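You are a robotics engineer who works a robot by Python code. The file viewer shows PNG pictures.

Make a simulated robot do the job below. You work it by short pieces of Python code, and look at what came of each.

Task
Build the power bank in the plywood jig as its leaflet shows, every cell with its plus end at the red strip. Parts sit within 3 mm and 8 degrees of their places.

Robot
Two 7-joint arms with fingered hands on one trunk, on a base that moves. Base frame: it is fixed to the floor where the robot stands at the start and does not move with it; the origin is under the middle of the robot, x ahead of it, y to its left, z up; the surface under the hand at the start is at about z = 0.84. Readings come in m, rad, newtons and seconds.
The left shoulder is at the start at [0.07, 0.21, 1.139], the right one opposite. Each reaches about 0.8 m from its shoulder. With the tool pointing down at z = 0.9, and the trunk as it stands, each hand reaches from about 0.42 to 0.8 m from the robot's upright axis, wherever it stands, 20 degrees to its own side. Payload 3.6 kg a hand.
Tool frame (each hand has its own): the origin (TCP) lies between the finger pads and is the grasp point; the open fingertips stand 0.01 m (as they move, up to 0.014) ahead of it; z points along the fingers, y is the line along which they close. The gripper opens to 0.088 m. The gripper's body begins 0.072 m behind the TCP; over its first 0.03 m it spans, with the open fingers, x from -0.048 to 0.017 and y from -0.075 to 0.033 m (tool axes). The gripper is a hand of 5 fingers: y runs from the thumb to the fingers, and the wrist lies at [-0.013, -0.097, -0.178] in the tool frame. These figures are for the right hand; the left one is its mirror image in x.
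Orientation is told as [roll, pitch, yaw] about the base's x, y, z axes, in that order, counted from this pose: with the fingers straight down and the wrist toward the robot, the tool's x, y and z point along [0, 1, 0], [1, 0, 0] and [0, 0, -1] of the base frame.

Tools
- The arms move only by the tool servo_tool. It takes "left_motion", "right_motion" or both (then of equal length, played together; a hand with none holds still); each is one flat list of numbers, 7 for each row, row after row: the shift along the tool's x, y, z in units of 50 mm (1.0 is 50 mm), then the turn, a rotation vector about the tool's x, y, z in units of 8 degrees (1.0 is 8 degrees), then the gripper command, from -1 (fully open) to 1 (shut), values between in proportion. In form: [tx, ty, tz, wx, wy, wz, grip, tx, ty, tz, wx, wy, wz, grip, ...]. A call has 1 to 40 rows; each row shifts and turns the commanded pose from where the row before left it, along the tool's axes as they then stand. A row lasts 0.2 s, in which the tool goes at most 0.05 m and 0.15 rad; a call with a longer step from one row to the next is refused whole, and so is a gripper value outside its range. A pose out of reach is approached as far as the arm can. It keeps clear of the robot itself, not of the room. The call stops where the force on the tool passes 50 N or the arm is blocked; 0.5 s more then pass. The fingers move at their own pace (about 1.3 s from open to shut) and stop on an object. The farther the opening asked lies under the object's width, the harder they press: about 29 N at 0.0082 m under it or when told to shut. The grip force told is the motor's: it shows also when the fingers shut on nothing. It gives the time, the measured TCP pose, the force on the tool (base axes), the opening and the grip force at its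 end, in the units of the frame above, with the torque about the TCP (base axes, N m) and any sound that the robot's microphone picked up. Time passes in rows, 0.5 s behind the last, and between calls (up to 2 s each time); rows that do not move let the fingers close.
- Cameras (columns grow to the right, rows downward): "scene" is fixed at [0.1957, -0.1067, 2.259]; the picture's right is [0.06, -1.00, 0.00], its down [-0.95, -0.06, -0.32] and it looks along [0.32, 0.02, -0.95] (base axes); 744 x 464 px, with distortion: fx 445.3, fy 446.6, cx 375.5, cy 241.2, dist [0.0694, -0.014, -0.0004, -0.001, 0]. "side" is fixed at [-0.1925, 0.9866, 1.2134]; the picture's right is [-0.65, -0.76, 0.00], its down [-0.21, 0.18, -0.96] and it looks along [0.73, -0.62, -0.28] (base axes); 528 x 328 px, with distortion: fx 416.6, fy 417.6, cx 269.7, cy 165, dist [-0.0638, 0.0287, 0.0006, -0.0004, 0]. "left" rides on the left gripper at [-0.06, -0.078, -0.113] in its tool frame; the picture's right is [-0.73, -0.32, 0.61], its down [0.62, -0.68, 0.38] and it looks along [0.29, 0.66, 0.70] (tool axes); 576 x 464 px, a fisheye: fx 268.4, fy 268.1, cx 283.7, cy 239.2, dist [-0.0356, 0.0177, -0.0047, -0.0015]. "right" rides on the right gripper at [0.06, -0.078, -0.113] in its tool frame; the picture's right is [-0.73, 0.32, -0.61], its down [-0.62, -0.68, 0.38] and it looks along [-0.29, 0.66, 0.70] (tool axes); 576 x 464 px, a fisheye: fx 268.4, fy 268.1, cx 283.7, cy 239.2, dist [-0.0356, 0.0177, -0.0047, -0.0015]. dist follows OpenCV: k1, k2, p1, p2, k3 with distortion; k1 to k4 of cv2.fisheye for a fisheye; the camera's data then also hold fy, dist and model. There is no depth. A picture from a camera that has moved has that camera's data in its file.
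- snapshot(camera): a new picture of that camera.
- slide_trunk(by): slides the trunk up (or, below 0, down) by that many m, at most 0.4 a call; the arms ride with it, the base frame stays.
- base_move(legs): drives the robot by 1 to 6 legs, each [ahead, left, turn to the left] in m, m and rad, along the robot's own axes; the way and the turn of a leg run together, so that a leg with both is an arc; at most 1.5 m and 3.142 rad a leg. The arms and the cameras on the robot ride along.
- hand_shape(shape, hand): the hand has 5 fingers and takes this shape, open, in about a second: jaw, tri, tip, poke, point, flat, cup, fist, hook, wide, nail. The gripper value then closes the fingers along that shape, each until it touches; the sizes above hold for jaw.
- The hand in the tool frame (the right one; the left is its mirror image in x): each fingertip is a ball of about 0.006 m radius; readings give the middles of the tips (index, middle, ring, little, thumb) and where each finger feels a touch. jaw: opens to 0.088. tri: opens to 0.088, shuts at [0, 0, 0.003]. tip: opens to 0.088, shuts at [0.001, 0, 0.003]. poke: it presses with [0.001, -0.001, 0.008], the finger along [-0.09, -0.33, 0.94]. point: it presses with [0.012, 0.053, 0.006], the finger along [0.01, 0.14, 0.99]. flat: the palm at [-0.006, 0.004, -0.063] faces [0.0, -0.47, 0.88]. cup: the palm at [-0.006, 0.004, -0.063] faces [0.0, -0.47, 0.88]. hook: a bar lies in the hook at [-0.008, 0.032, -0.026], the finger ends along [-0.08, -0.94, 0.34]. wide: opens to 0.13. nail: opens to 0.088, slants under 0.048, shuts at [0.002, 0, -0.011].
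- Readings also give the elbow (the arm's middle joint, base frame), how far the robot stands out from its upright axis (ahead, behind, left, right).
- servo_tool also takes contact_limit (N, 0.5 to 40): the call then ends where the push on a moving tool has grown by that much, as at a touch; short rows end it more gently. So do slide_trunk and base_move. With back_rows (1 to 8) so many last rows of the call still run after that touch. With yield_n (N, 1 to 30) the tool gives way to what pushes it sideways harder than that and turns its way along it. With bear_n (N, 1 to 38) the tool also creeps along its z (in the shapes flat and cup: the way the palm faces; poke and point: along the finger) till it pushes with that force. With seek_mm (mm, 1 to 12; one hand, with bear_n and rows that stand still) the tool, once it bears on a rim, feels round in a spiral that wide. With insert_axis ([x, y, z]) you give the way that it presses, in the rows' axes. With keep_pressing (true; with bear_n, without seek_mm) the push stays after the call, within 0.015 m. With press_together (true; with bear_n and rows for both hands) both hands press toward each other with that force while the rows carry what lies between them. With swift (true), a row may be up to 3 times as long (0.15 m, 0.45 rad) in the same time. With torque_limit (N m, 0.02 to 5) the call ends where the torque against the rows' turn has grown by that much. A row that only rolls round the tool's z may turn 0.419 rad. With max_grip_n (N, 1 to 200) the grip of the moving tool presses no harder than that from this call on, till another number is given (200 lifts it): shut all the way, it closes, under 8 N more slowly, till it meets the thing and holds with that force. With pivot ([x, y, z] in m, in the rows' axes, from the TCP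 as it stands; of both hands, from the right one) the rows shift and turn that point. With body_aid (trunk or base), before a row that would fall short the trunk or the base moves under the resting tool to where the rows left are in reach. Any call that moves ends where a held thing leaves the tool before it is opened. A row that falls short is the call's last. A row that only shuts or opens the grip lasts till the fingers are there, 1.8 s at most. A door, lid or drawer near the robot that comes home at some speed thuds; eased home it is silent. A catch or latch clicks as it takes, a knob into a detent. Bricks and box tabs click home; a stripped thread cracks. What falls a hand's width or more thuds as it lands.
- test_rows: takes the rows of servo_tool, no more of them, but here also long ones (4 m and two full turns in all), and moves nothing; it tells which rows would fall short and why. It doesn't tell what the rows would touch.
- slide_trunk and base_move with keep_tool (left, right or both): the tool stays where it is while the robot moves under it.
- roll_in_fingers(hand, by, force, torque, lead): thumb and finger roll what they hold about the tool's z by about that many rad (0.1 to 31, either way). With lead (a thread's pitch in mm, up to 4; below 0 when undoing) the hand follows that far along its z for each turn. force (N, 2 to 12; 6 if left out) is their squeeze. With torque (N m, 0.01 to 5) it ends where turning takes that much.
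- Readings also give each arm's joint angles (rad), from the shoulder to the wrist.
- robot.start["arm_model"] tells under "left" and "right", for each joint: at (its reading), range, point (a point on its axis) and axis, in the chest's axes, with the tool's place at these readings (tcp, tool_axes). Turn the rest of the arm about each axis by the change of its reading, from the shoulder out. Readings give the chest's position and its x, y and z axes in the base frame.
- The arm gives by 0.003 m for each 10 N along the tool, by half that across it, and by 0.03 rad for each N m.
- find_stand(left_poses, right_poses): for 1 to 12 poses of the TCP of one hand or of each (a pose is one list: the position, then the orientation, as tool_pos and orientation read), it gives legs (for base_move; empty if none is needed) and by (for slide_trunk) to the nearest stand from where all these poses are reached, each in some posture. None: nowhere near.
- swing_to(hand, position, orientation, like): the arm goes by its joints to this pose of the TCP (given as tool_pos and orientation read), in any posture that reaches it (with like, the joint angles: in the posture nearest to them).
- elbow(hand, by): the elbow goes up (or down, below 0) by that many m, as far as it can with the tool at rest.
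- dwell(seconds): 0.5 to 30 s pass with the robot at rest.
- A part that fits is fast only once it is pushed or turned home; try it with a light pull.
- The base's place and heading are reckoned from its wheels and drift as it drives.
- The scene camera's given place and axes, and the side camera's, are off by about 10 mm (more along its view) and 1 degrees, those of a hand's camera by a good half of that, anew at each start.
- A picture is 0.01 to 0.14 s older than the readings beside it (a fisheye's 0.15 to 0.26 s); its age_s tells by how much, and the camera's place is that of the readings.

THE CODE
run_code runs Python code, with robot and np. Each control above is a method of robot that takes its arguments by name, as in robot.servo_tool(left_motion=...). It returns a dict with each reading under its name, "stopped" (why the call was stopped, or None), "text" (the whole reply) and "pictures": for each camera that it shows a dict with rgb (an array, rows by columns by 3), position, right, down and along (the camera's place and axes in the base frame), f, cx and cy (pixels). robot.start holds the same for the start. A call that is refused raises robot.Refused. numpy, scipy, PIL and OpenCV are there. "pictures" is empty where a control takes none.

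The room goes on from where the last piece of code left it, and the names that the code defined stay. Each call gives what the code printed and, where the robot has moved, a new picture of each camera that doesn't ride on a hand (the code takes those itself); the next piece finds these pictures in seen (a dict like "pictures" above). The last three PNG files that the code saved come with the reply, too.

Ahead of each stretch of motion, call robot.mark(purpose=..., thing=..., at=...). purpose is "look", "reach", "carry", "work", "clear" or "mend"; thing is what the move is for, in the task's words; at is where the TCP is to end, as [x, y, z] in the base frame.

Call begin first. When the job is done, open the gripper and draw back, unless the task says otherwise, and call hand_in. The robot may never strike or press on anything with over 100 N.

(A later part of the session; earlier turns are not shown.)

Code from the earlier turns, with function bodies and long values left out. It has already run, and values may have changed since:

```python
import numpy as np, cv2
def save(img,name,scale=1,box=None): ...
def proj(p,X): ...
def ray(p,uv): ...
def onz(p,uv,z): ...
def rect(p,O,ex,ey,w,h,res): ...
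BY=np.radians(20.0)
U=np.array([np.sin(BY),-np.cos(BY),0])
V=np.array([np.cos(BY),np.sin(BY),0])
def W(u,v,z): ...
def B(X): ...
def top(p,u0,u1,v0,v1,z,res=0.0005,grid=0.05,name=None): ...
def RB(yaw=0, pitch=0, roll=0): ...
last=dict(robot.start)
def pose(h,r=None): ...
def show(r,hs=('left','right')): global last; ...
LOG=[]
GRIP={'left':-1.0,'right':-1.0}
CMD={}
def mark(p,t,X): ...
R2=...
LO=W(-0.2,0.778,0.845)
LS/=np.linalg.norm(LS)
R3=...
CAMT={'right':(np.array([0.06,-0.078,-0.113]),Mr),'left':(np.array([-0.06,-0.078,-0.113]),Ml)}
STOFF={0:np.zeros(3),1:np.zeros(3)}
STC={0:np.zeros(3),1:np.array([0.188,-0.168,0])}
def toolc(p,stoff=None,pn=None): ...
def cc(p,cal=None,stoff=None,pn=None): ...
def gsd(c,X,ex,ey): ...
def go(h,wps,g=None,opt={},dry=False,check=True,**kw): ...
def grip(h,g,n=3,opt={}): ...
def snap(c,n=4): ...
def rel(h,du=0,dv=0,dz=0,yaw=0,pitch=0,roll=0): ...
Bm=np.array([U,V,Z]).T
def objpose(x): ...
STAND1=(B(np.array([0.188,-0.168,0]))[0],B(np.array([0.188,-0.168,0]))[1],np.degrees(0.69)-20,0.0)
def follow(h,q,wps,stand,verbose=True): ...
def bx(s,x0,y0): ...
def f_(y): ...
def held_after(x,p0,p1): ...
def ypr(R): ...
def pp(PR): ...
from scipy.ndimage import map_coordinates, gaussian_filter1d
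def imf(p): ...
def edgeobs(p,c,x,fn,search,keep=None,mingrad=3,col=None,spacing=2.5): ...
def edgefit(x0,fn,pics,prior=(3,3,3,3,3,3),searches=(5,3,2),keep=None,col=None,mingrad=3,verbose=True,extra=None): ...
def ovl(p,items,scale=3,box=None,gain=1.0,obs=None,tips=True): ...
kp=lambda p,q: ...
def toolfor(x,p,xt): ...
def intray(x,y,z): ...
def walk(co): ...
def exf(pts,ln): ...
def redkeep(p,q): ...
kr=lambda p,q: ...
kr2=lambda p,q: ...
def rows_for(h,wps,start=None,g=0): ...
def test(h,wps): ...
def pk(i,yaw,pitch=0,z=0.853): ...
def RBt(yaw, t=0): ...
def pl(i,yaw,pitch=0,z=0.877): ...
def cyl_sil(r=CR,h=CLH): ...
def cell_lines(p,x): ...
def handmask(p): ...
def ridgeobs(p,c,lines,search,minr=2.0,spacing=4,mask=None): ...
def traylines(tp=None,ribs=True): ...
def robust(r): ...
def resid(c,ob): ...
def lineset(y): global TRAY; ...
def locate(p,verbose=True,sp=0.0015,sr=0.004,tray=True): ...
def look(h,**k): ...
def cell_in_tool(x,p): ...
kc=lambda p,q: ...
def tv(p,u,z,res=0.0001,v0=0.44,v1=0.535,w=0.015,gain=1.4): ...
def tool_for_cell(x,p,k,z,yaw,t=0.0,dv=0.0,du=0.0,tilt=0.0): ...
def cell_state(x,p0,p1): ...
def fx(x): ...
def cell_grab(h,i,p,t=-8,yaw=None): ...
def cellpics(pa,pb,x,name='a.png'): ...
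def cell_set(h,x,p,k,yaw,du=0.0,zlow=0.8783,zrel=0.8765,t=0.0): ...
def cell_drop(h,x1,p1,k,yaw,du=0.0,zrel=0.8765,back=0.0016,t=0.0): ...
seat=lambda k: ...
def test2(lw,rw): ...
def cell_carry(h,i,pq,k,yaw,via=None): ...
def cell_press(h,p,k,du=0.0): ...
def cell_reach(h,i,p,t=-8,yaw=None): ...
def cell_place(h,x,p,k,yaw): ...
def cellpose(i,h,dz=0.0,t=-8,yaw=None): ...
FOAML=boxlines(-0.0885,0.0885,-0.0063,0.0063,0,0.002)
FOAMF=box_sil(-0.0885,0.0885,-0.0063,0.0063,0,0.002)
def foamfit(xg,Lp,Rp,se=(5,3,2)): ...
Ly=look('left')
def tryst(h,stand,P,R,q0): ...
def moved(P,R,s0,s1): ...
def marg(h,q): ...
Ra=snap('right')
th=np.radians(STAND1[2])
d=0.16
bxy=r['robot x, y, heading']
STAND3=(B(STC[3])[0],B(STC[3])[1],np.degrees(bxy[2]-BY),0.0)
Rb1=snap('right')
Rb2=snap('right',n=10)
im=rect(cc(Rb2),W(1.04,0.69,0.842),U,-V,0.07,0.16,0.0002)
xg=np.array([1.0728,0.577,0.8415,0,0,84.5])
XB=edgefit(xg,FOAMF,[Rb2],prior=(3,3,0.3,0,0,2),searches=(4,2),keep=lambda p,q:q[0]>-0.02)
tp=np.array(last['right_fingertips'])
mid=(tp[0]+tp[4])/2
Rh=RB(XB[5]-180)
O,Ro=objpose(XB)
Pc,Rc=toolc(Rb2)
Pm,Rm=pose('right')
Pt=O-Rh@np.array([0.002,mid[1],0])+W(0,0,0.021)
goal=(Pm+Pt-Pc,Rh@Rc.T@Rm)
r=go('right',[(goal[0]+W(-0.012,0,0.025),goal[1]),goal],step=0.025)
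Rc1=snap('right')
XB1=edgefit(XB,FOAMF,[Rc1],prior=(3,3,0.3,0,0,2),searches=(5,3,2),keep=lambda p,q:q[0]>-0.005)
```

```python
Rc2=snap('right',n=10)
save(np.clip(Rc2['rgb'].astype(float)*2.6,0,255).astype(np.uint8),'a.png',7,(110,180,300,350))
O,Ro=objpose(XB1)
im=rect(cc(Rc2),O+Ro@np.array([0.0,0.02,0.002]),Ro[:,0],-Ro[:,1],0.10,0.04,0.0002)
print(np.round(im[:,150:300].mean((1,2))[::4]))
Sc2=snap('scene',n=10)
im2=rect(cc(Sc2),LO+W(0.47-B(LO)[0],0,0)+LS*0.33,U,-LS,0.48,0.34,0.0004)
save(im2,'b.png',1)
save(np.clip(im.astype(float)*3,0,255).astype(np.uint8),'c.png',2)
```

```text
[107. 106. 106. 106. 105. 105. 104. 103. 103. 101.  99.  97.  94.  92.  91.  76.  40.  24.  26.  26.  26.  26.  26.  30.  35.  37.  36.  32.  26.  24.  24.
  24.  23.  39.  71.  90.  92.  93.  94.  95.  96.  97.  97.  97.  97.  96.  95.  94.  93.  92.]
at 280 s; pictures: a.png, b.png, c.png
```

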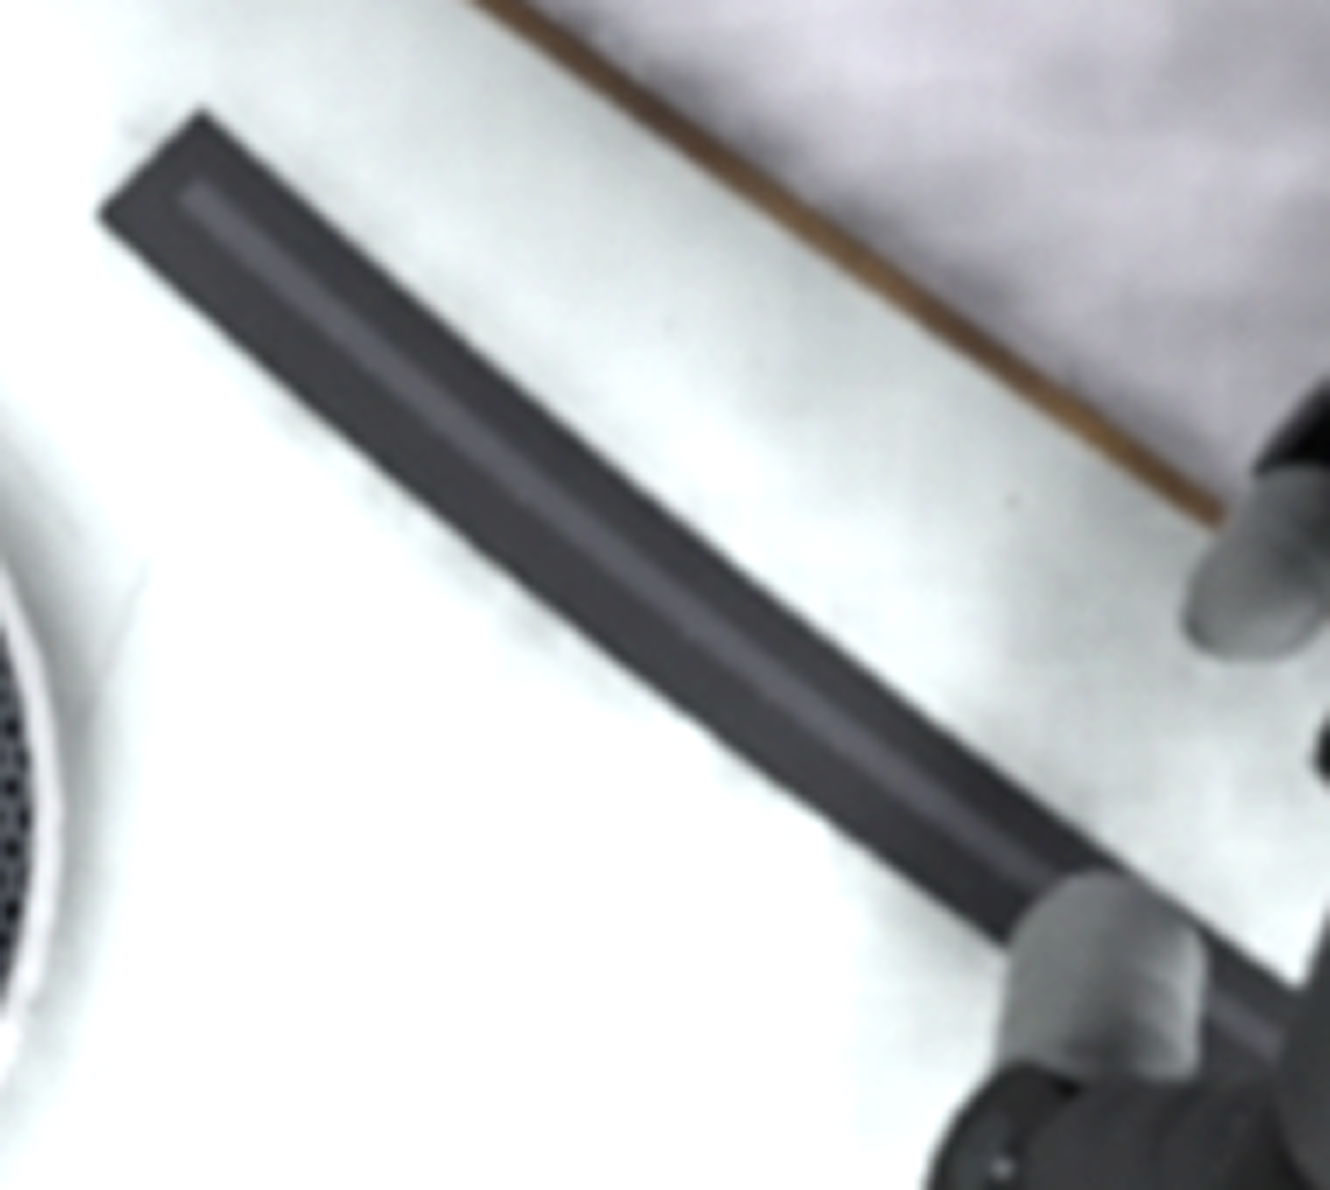

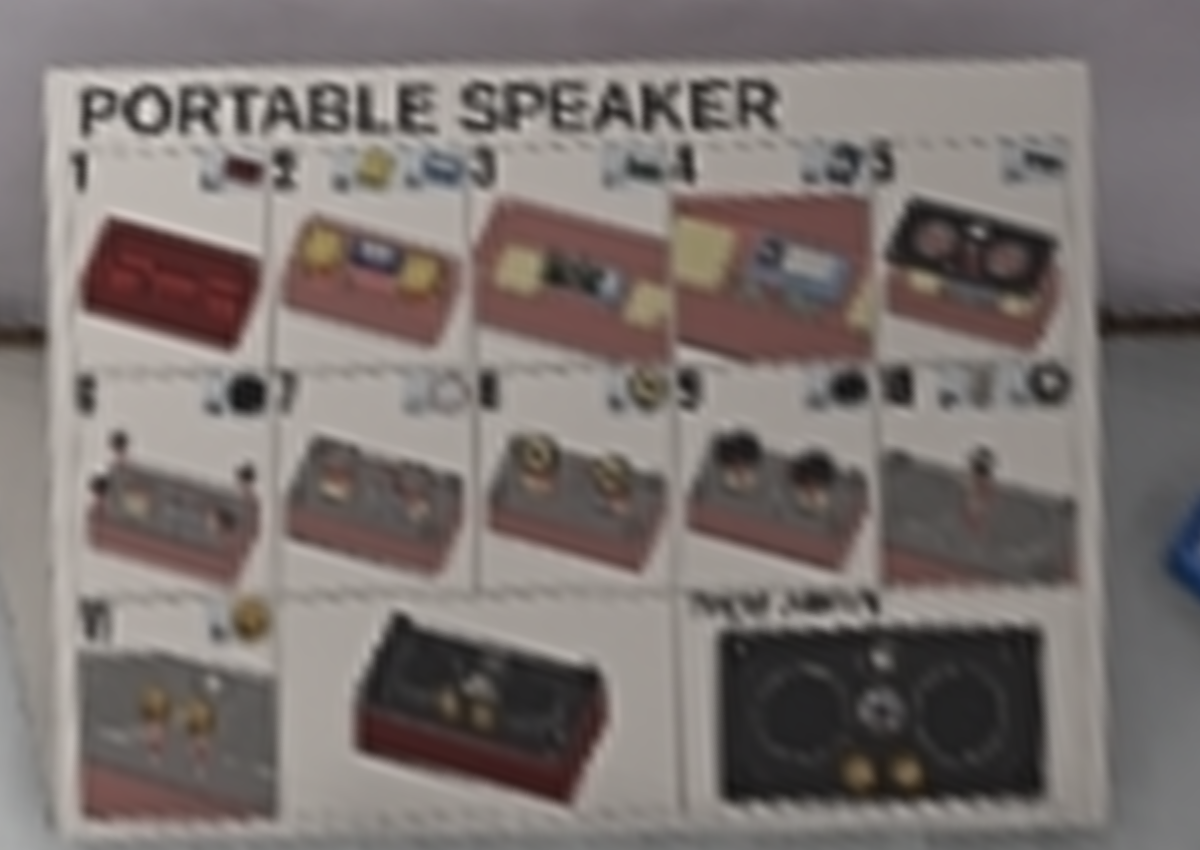

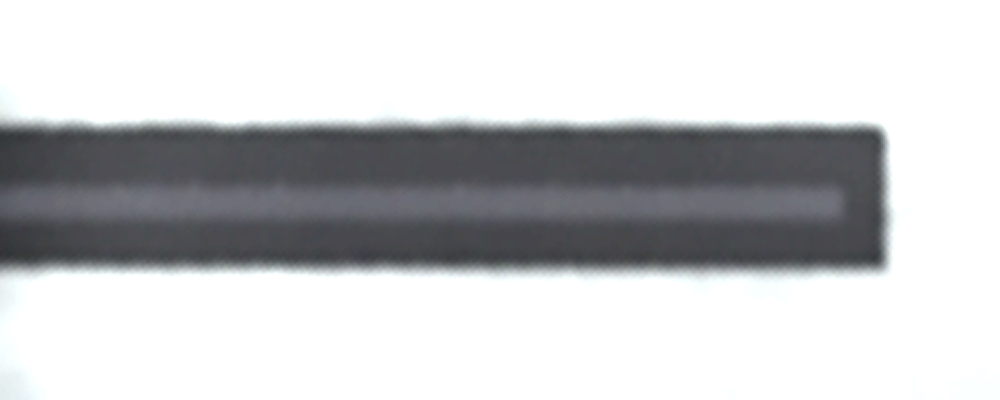

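```python
print(B(LO),B(LS))
def sc(im,lo=0,hi=255,g=1.0): return (np.clip((im.astype(float)-lo)/(hi-lo),0,1)**g*255).astype(np.uint8)
save(sc(R3['rgb'],10,200,0.8),'a.png',9,(370,70,490,190))
save(sc(R2['rgb'],10,200,0.8),'b.png',6,(110,20,310,210))
save(sc(Ly['rgb'],0,120,0.9),'c.png',5,(210,180,440,370))
```

```text
[-0.2    0.778  0.845] [0.         0.47075909 0.8822618 ]
at 280 s; pictures: a.png, b.png, c.png
```

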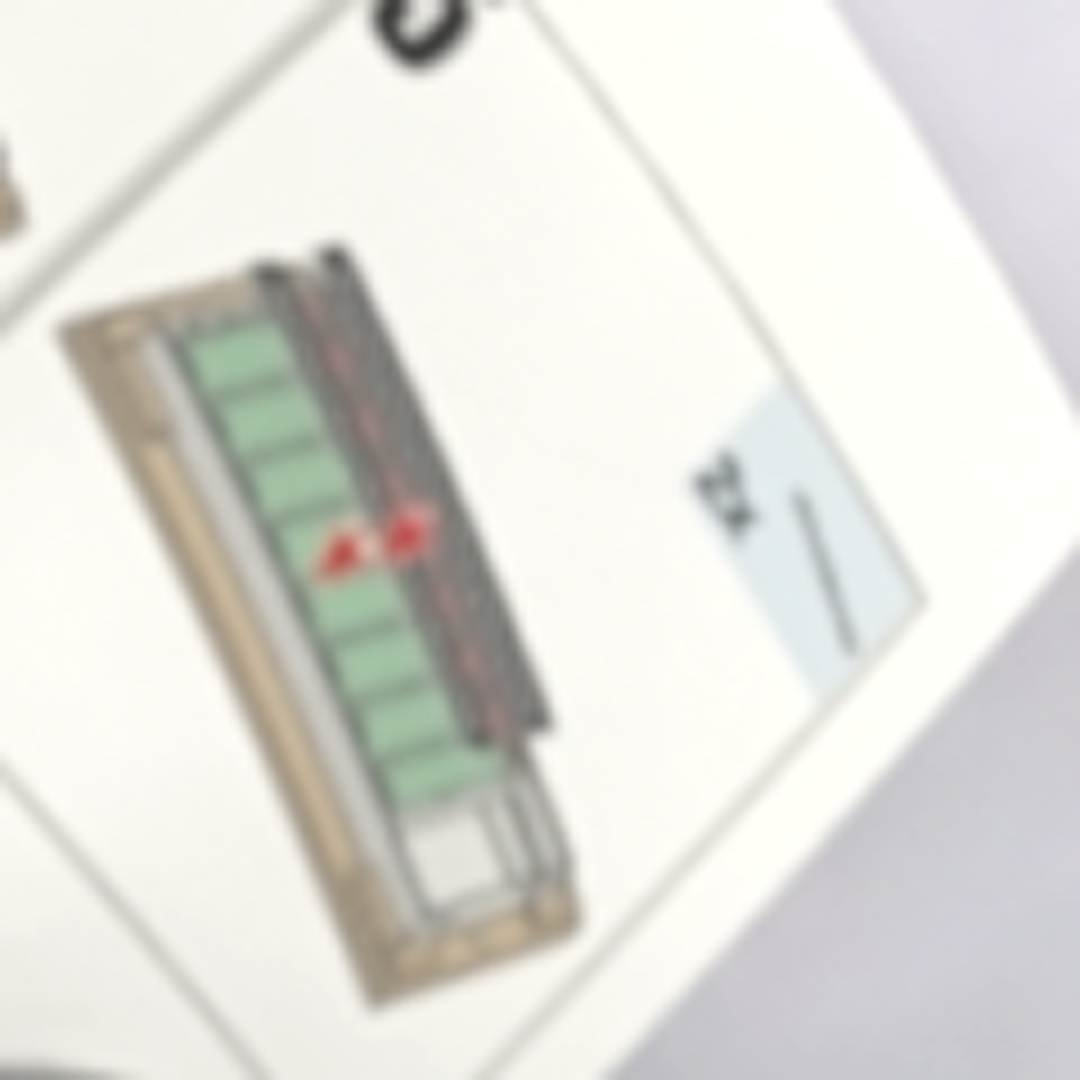

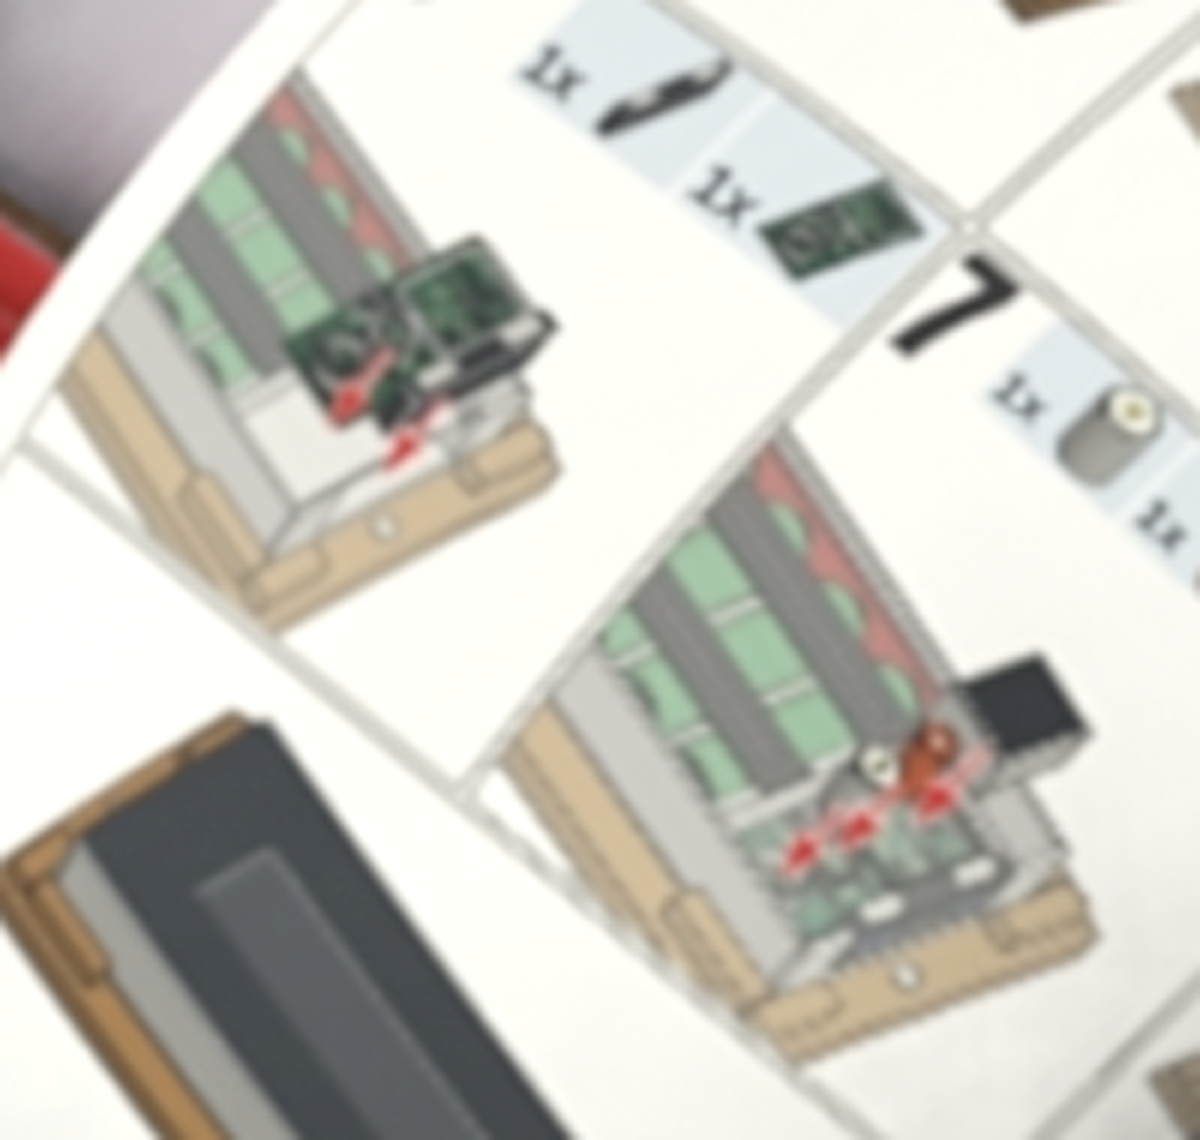

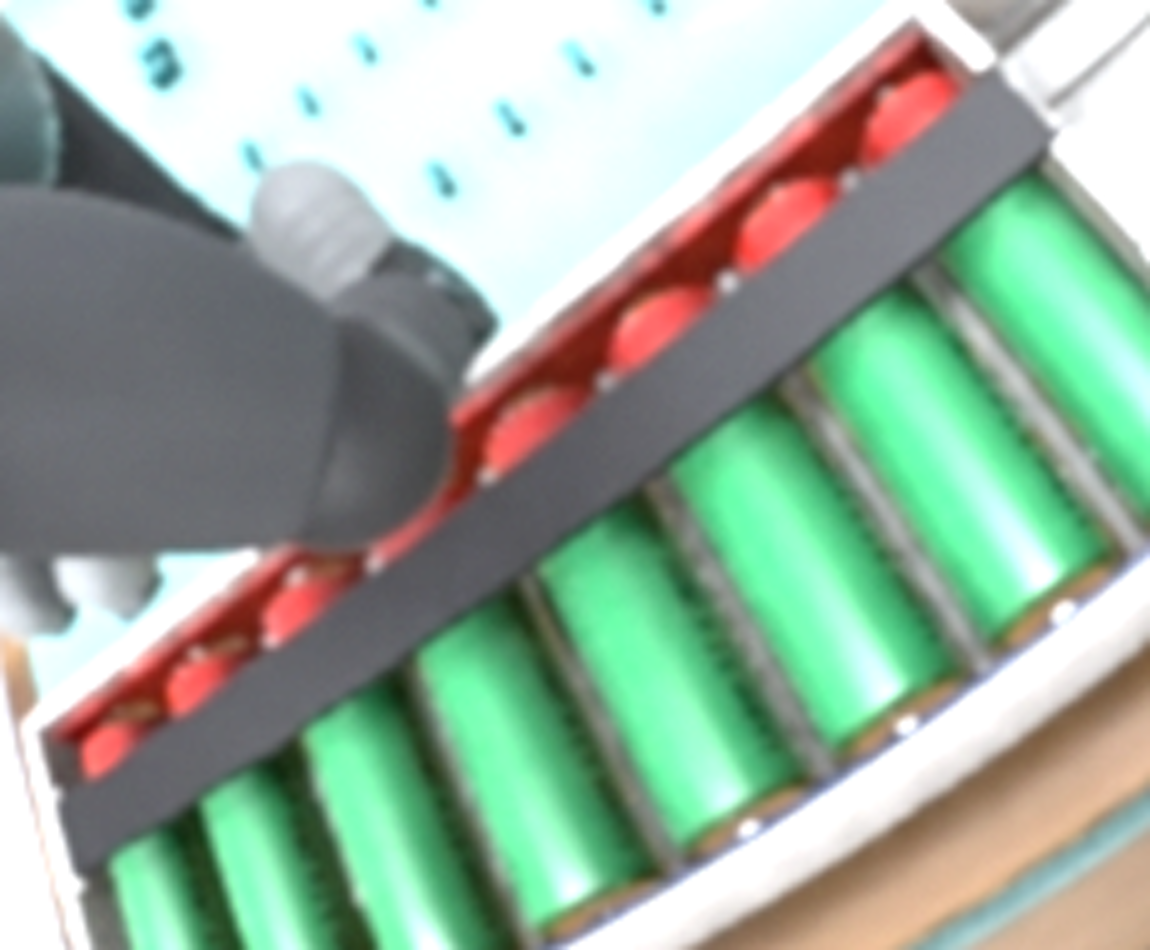

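```python
def prof(p,a,b,w=7,n=40):
    a=np.array(a,float);b=np.array(b,float);d=(b-a)/np.linalg.norm(b-a);nn=np.array([-d[1],d[0]])
    s=np.arange(-w,w+0.01,0.5);t=np.linspace(0,1,n)
    pts=a[None,None]+t[:,None,None]*(b-a)+s[None,:,None]*nn
    g=p['rgb'].astype(float).mean(2)
    return np.round(map_coordinates(g,[pts[...,1],pts[...,0]],order=3).mean(0))
bb=bx(6,110,20)
print('step7 front',prof(R2,bb(668,610),bb(765,760)))
print('step7 back',prof(R2,bb(740,530),bb(860,705)))
print('step6 front',prof(R2,bb(190,245),bb(255,345)))
print('step6 back',prof(R2,bb(260,160),bb(340,275)))
save(sc(R2['rgb'],70,125),'a.png',12,(200,90,280,165))
save(sc(R3['rgb'],40,120),'b.png',14,(385,90,445,160))
# other pictures that see the leaflet's step 5-7 closely
X7=onz(cc(R2),bb(720,680),0.9); rr=ray(cc(R2),bb(720,680)); nrm=np.cross(U,LS); X7=cc(R2)['position']+rr*((LO-cc(R2)['position'])@nrm)/(rr@nrm)
L=[]
for p in LOG:
    if p['cam'] in CAMT:
        c=cc(p); q=proj(c,X7)
        if (X7-c['position'])@c['along']>0 and 10<q[0]<566 and 10<q[1]<454: L.append((round(gsd(c,X7,U,LS)*1000,2),p['id'],np.round(q)))
print(sorted(L,key=lambda a:a[0])[:8])
```

```text
step7 front [131. 130. 127. 121. 113. 105.  99.  96.  96.  96.  96.  97.  98.  99.  98.  97.  97.  97.  96.  95.  92.  91.  93.  99. 109. 118. 126. 130. 131.]
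step7 back [116. 112. 106. 100.  97.  96.  96.  96.  96.  97.  99.  99.  98.  97.  96.  97.  96.  94.  91.  90.  92. 100. 111. 121. 127. 130. 131. 131. 130.]
step6 front [128. 122. 114. 107. 101.  98.  97.  97.  98.  99. 100.  99.  99.  98.  98.  97.  95.  93.  94. 101. 111. 121. 128. 131. 132. 131. 130. 127. 122.]
step6 back [115. 117. 115. 110. 104. 100.  98.  97.  97.  98.  99. 100. 100.  99.  98.  98.  98.  96.  94.  93.  95. 103. 113. 122. 128. 131. 132. 132. 132.]
[(np.float64(0.7), 4, array([230., 133.])), (np.float64(1.12), 185, array([343.,  25.])), (np.float64(1.22), 158, array([ 60., 382.])), (np.float64(1.24), 149, array([ 67., 352.])), (np.float64(1.24), 159, array([ 50., 377.])), (np.float64(1.24), 167, array([ 59., 415.])), (np.float64(1.26), 168, array([ 45., 408.])), (np.float64(1.27), 59, array([130., 174.]))]
at 280 s; pictures: a.png, b.png
```

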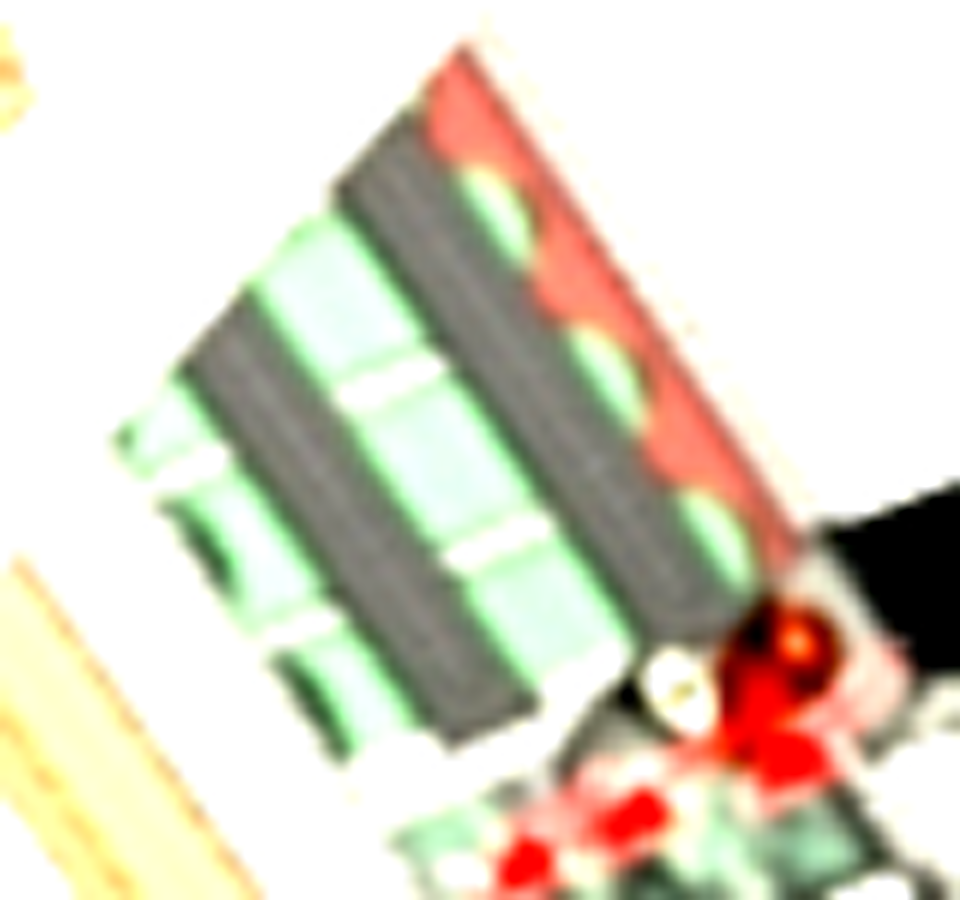

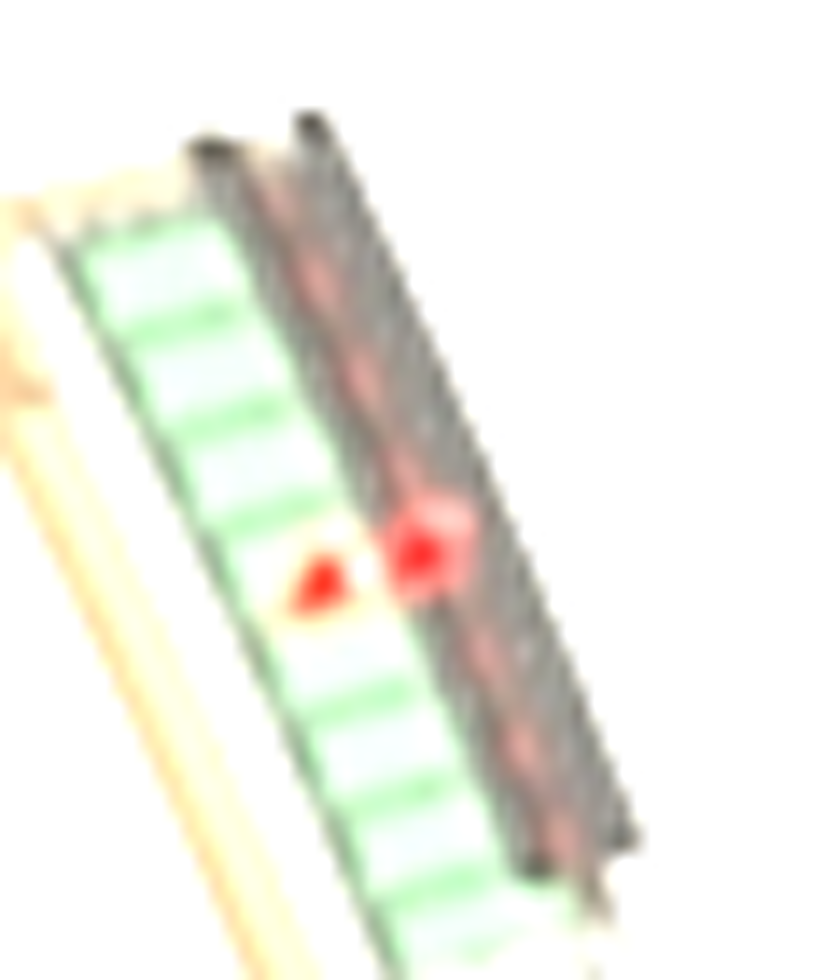

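```python
CMD['right']=pose('right')
r=go('right',[rel('right',0.0005,0.0015,-0.012),rel('right',0.0005,0.0015,-0.0245)],opt=dict(contact_limit=3),step=0.008)
r=grip('right',GRIP['right'],3,dict(bear_n=3))
F=B(np.array(r['right_ft_force']))
t=r.get('right_touch')
if F[2]>1.5 and t and (t[0] or t[4]) and abs(F[0])<2.5:
    r=grip('right',1,3,dict(bear_n=3,max_grip_n=5))
CMD['right']=pose('right')
Rd=snap('right')
XB2=edgefit(XB1,FOAMF,[Rd],prior=(3,3,0.5,0,0,2),searches=(5,3,2),keep=lambda p,q:q[0]>0.005)
save(ovl(Rd,[(objpose(XB2),FOAML,(255,255,0))],3,(70,100,440,420),gain=1.6),'a.png')
print(pp(toolc(Rd)))
```

```text
right uvz [1072.2  579.4  836.6] rpy [  0.2   0.  -95.7] F [ 0.2 -0.4  0.1] w 0.023 gf 0.1 q [1.004, 1.71, -1.646, 1.098, 1.211, -0.993, 1.695]
{'time_s': 281.6, "right joints allow a turn about the tool's z of": [0.698, -0.698], 'stops so far': '1, the hardest at 60 N'} {}
  err mm [0.9 0.4 0.4] deg [ 0.11 -0.01 -0.  ]
right uvz [1071.9  580.4  836.1] rpy [  0.2  -0.1 -95.7] F [0.  0.3 2.4] w 0.0241 gf 0.1 q [1.002, 1.705, -1.649, 1.091, 1.213, -0.988, 1.696]
{'time_s': 282.9, "right joints allow a turn about the tool's z of": [0.698, -0.698], 'stops so far': '1, the hardest at 60 N'} {'left_mean force': [-0.09, 0.14, -0.04], 'right_mean force': [0.29, -0.46, 1.16], 'right_touch': [[0.0054, 0.0159, -0.005], None, None, None, [0.0006, -0.017, -0.0046]]}
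  tips [[0.003, 0.0175, -0.0112], [-0.0073, -0.0034, -0.0394], [-0.0215, -0.0067, -0.0456], [-0.0308, -0.0068, -0.0522], [0.0019, -0.0182, -0.0128]]
right uvz [1071.9  580.3  835.8] rpy [  0.2   0.  -95.7] F [ 1.1 -1.   2.7] w 0.011 gf 5.2 q [1.002, 1.705, -1.649, 1.091, 1.213, -0.988, 1.695]
{'time_s': 284.1, "right joints allow a turn about the tool's z of": [0.698, -0.698], 'stops so far': '1, the hardest at 60 N'} {'left_mean force': [0.15, -0.15, 0.14], 'right_mean force': [0.09, -0.83, 2.81], 'right_touch': [[0.0013, 0.0066, -0.0053], None, None, None, [0.0006, -0.0094, -0.0063]]}
  tips [[0.0032, 0.0098, -0.0113], [-0.007, -0.0033, -0.0421], [-0.0214, -0.0061, -0.0485], [-0.0304, -0.0068, -0.0535], [0.0026, -0.0128, -0.0124]]
fit [1066.03  576.08  843.16   -0.     -0.     83.63] sd [0.32 0.19 0.45 0.   0.   0.15] n [116] med 0.44
(array([1069.9,  575.1,  835.6]), array([-95.93,  -0.04,   0.31]))
at 284 s; pictures: scene, side, a.png
```

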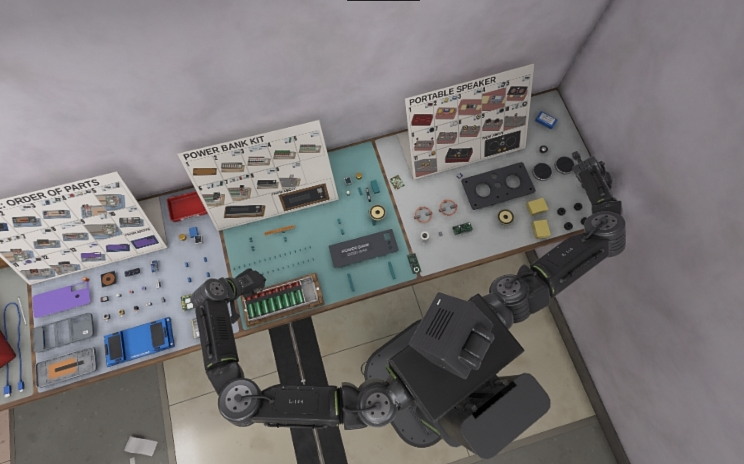

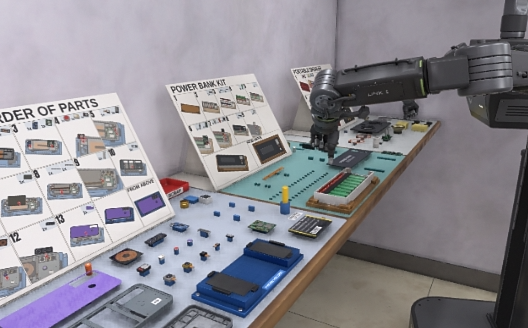

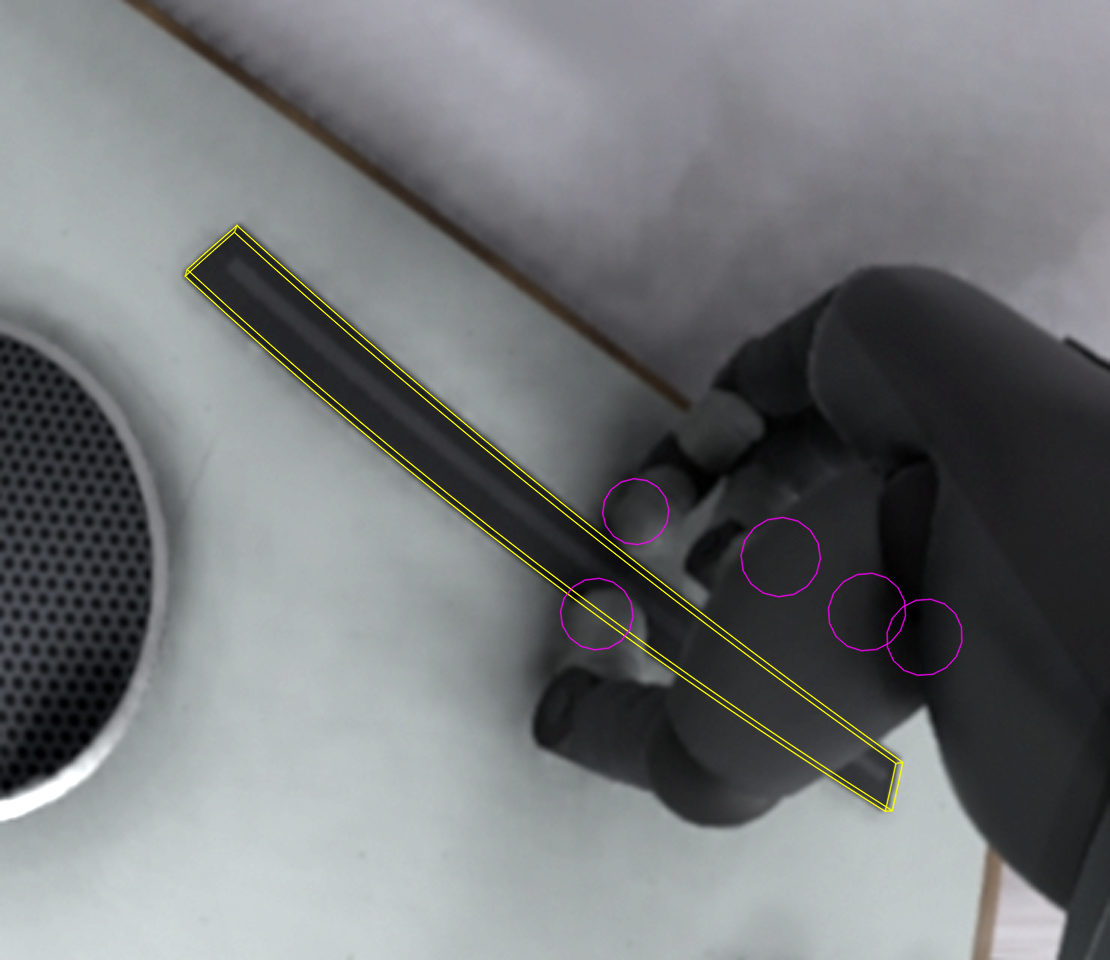

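```python
mark('carry','second foam strip',W(-0.061,0.471,0.866))
r=go('right',[rel('right',0,0,0.032),rel('right',-0.01,0,0.072)],step=0.008)
print(r['right_fingertips'])
Re=snap('right')
xg=held_after(XB2,Rd,Re)
XB3=edgefit(xg,FOAMF,[Re],prior=(2,2,2,3,5,3),searches=(6,3,2),keep=lambda p,q:q[0]>0.005 or q[0]<-0.076)
print(fx(xg))
save(ovl(Re,[(objpose(XB3),FOAML,(255,255,0))],3,(70,100,440,420),gain=1.6),'a.png')
```

```text
right uvz [1062.   579.3  906.5] rpy [  0.2  -0.1 -95.6] F [-0.4  0.1 -0.5] w 0.0087 gf 5.0 q [1.044, 1.833, -1.459, 1.244, 1.147, -1.192, 1.63]
{'time_s': 286.9, "right joints allow a turn about the tool's z of": [0.349, -1.92], 'stops so far': '1, the hardest at 60 N'} {'right_touch': [[-0.0008, 0.0044, -0.0063], None, None, None, [-0.0007, -0.0095, -0.0052]]}
  err mm [ 0.1 -1.  -1.3] deg [ 0.05 -0.12  0.06]
[[0.0027, 0.0083, -0.0118], [-0.0072, -0.0026, -0.0486], [-0.0213, -0.0041, -0.0536], [-0.0308, -0.0048, -0.0581], [0.0018, -0.0129, -0.0112]]
fit [1055.06  575.24  916.96   -3.51    4.55   83.53] sd [0.44 0.64 0.65 1.7  0.74 0.44] n [133] med 0.1
[1056.4  573.9  915.2    0.     0.1   83.6]
at 287 s; pictures: scene, side, a.png
```

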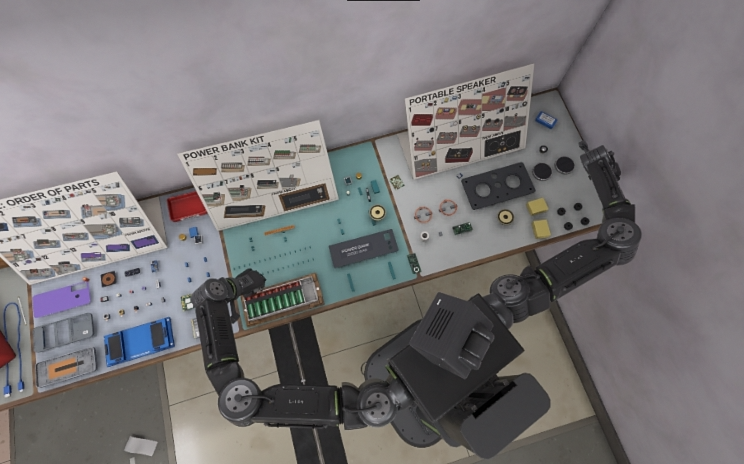

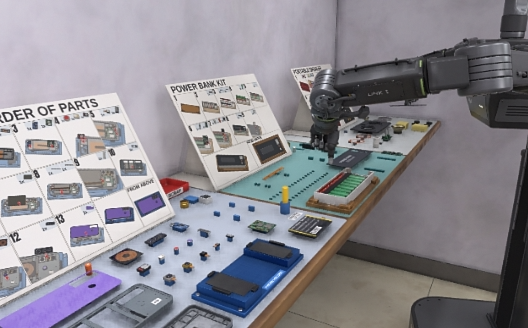

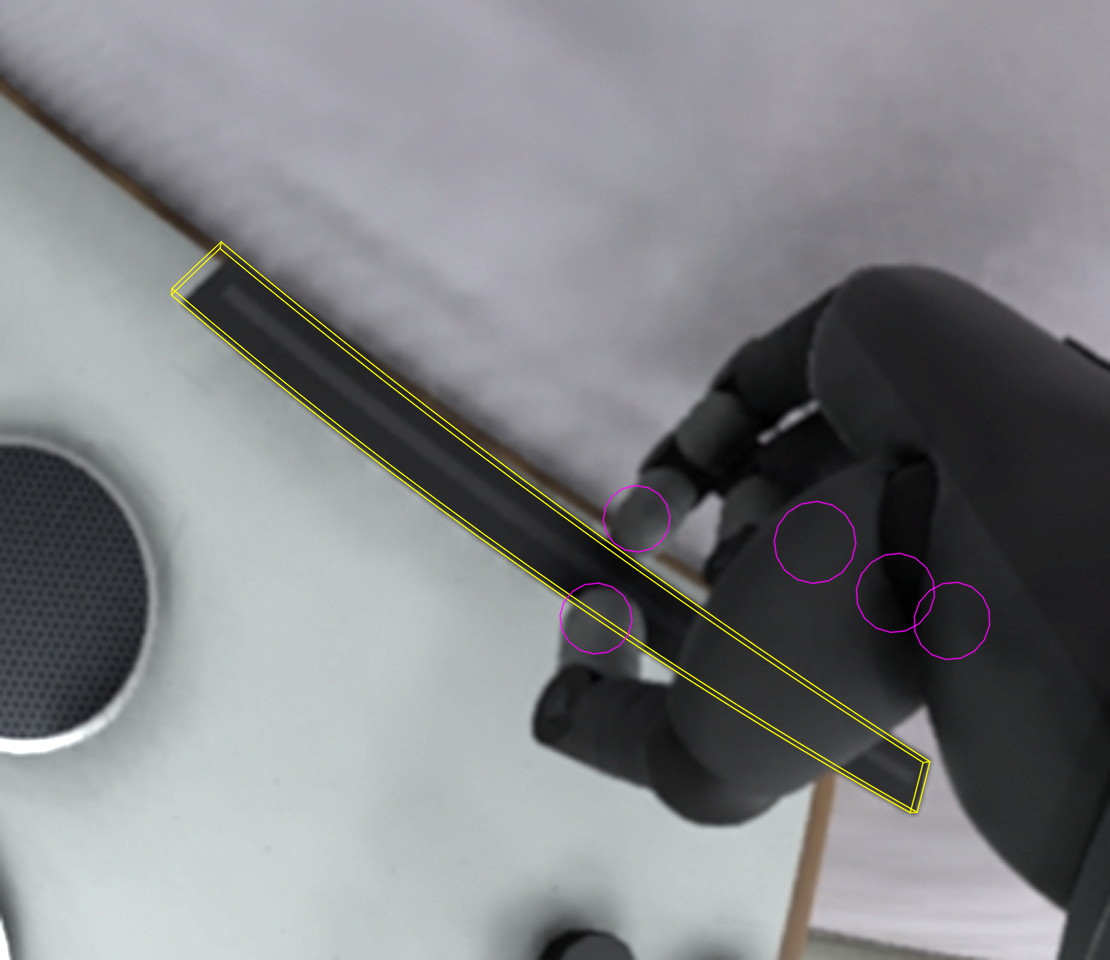

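```python
th=np.radians(STAND3[2]); d=-0.17
r=robot.base_move(legs=[[-np.sin(th)*d,-np.cos(th)*d,0.0]]); show(r); print(r['robot x, y, heading'],r['chest axes'],r['stands out'])
bxy=r['robot x, y, heading']
STOFF[4]=STOFF[2].copy(); STC[4]=np.array([bxy[0],bxy[1],0.]); STAND=4
STAND4=(B(STC[4])[0],B(STC[4])[1],np.degrees(bxy[2]-BY),0.0); print(STAND4)
CMD['left']=pose('left'); CMD['right']=pose('right')
Lc=look('left',sp=0.004,sr=0.008); Rf=snap('right')
xg=held_after(XB3,Re,Rf)
XB4=edgefit(xg,FOAMF,[Rf],prior=(2,2,2,3,5,3),searches=(6,3,2),keep=lambda p,q:q[0]>0.005 or q[0]<-0.076)
save(ovl(Rf,[(objpose(XB4),FOAML,(255,255,0))],3,(70,100,440,420),gain=1.6),'a.png')
print(pp(pose('left')))
```

```text
left uvz [-256.   521.4  933.5] rpy [ -0.8   0.2 -65.2] F [-0.2 -0.5 -0.5] w 0.0001 gf 0.1 q [1.723, 1.033, -1.911, 1.328, 2.342, -1.213, -1.377]
right uvz [895.  577.6 908.1] rpy [  0.2  -0.1 -96. ] F [-0.4 -0.3  0.3] w 0.0087 gf 5.1 q [1.044, 1.833, -1.457, 1.244, 1.147, -1.192, 1.63]
{'time_s': 288.8, 'stops so far': '1, the hardest at 60 N'} {'right_touch': [[-0.0007, 0.0051, -0.0057], None, None, None, [-0.0011, -0.0087, -0.0048]]}
[0.1874, -0.1573, 0.679] [[0.7771, 0.6294, -0.0022], [-0.6294, 0.7771, -0.0002], [0.0016, 0.0015, 1.0]] [0.586, 0.267, 0.528, 0.838]
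(np.float64(0.2119082241088537), np.float64(0.12229862859015156), np.float64(18.9038342893829), 0.0)
left 213 pts 88 ridge 83 med 0.13 corr [-0.2 -3.2  0.5] [0.24 0.02 0.29] sd [0.1 0.1 0.3] tool [-255.8  518.9  934.7] [-65.25   0.44  -0.66]
fit [888.78 572.08 915.71  -6.21   5.29  82.98] sd [0.45 0.57 0.65 1.87 0.76 0.47] n [138] med 0.17
(array([-256. ,  521.4,  933.5]), array([-65.21,   0.23,  -0.8 ]))
at 289 s; pictures: scene, side, a.png
```

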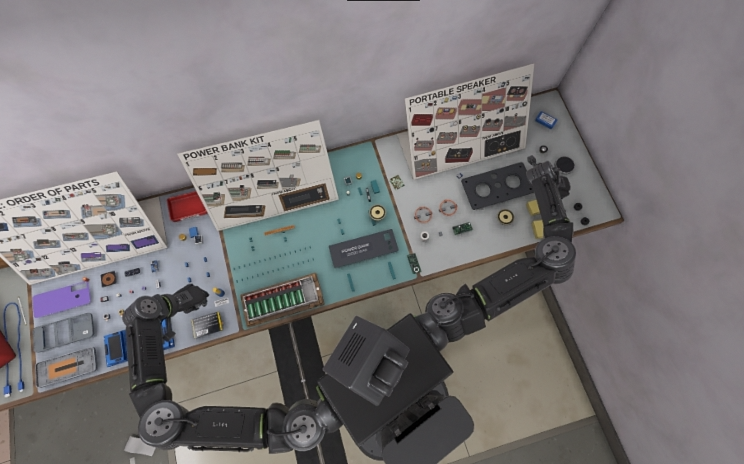

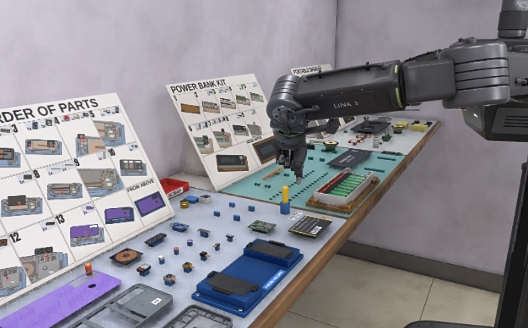

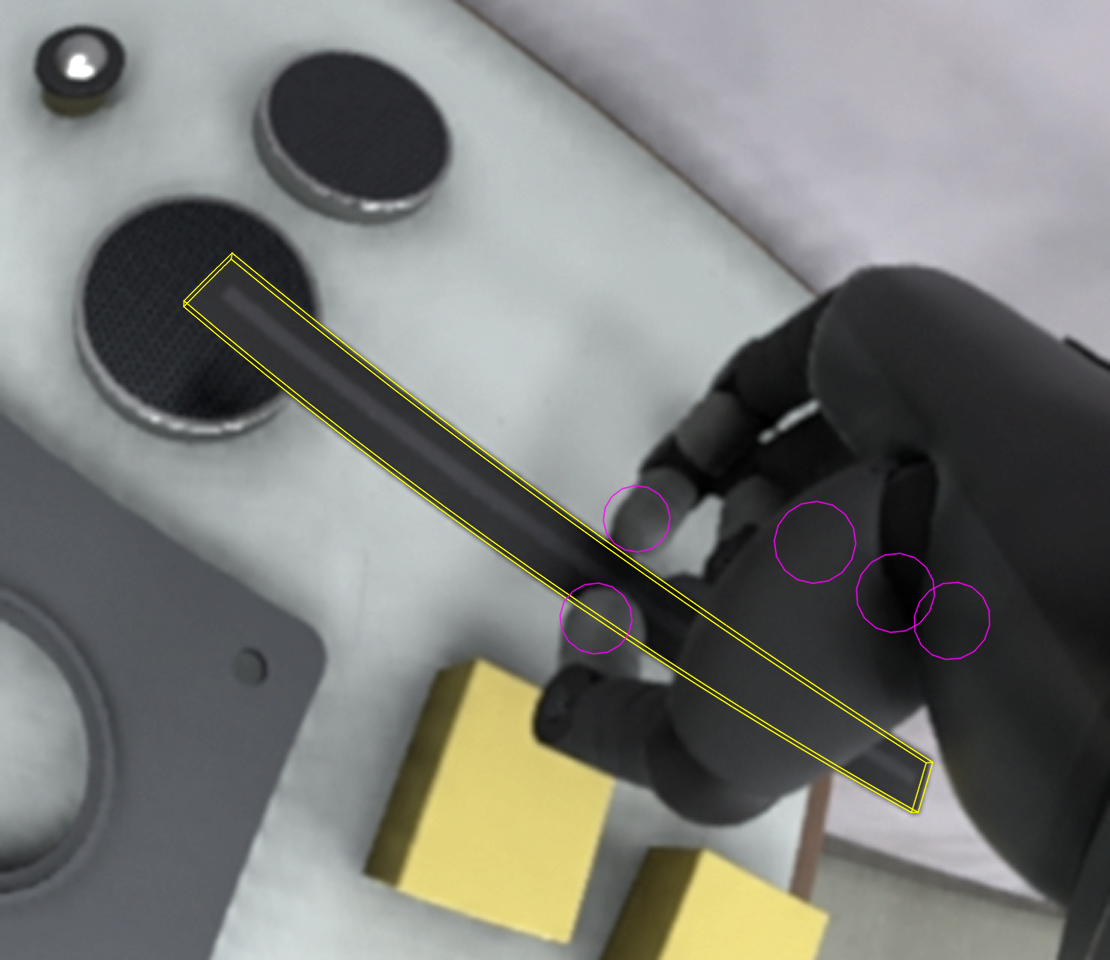

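```python
STOFF[4]=STOFF[4]+np.array([-0.0002,-0.002,0.002])*0
qL=last['left_joint angles'];qR=last['right_joint angles']
print(np.round(Bm.T@RB(0,0,-90),2)); 
for HP,psi,rl in [((0.05,0.58,1.0),15,-90),((0.03,0.60,1.0),0,-90),((0.0,0.58,1.0),15,-90),((0.05,0.58,1.0),15,-75),((0.08,0.56,0.99),10,-90)]:
    print('---',HP,psi,rl)
    q,o=follow('left',qL,[(W(-0.05,0.503,0.89),RB(0)),(W(-0.05,0.503,0.866),RB(0)),(W(-0.05,0.503,0.92),RB(0)),(W(-0.27,0.56,1.0),RB(0,0,-40)),(W(*HP),RB(psi,0,rl))],STAND4,verbose=False); print(np.round(np.array(o)*1000,1),np.round(q,2))
    q,o=follow('right',qR,[(W(0.68,0.64,0.92),RB(-40)),(W(0.35,0.65,0.92),RB(0)),(W(-0.06,0.503,0.89),RB(0,0,5)),(W(-0.06,0.503,0.866),RB(0,0,5)),(W(-0.0,0.52,0.93),RB(0,0,20)),(W(HP[0]+0.08,HP[1],HP[2]),RB(psi,0,180+rl)),(W(*HP),RB(psi,0,180+rl))],STAND4,verbose=False); print(np.round(np.array(o)*1000,1),np.round(q,2))
    q,o=follow('right',q,[(W(0.02,0.52,0.95),RB(5,0,30)),(W(-0.055,0.471,0.89),RB(0,0,5)),(W(-0.055,0.471,0.866),RB(0,0,5))],STAND4,verbose=False); print(np.round(np.array(o)*1000,1),np.round(q,2))
```

```text
[[-0.  0.  1.]
 [-0.  1.  0.]
 [-1.  0. -0.]]
--- (0.05, 0.58, 1.0) 15 -90
[0.2 0.  0.  0.2 0.2] [ 0.81  0.88 -1.17  2.04  2.84  0.06 -0.21]
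[0.  0.  0.2 0.  0.  0.1 0. ] [ 0.76  0.84 -1.16  2.12 -0.34 -0.29  2.92]
[0.1 0.2 0. ] [ 1.8  -0.27 -2.06  1.69  1.18 -1.39  2.42]
--- (0.03, 0.6, 1.0) 0 -90
[0.2 0.  0.  0.2 0. ] [ 0.96  0.82 -1.23  1.73  2.86 -0.41 -0.15]
[0.  0.  0.2 0.  0.  0.1 0. ] [ 0.71  0.69 -1.14  2.13 -0.41 -0.66  2.86]
[0.2 0.1 0. ] [ 1.8  -0.27 -2.06  1.69  1.18 -1.39  2.42]
--- (0.0, 0.58, 1.0) 15 -90
[0.2 0.  0.  0.2 0.2] [ 0.76  0.96 -1.07  1.97  2.86 -0.1  -0.2 ]
[0.  0.  0.2 0.  0.  0.1 0. ] [ 0.86  0.69 -1.25  2.02 -0.35 -0.37  2.93]
[0.1 0.1 0. ] [ 1.8  -0.27 -2.06  1.69  1.18 -1.39  2.42]
--- (0.05, 0.58, 1.0) 15 -75
[0.2 0.  0.  0.2 0. ] [ 1.54  0.92 -1.89  2.11  2.64  0.25  0.2 ]
[0.  0.  0.2 0.  0.  0.2 0. ] [ 0.35  0.61 -0.76  2.02 -0.57 -0.05  2.98]
[0.1 0.1 0. ] [ 1.8  -0.27 -2.06  1.69  1.18 -1.39  2.42]
--- (0.08, 0.56, 0.99) 10 -90
[0.2 0.  0.  0.2 0.2] [ 0.79  0.85 -1.2   2.06  2.84  0.03 -0.25]
[0.  0.  0.2 0.  0.  0.1 0. ] [ 0.52  0.89 -1.01  2.25 -0.39 -0.38  2.84]
[0.1 0.1 0. ] [ 1.8  -0.27 -2.06  1.69  1.18 -1.39  2.42]
at 289 s; pictures: none, as the robot has not moved
```

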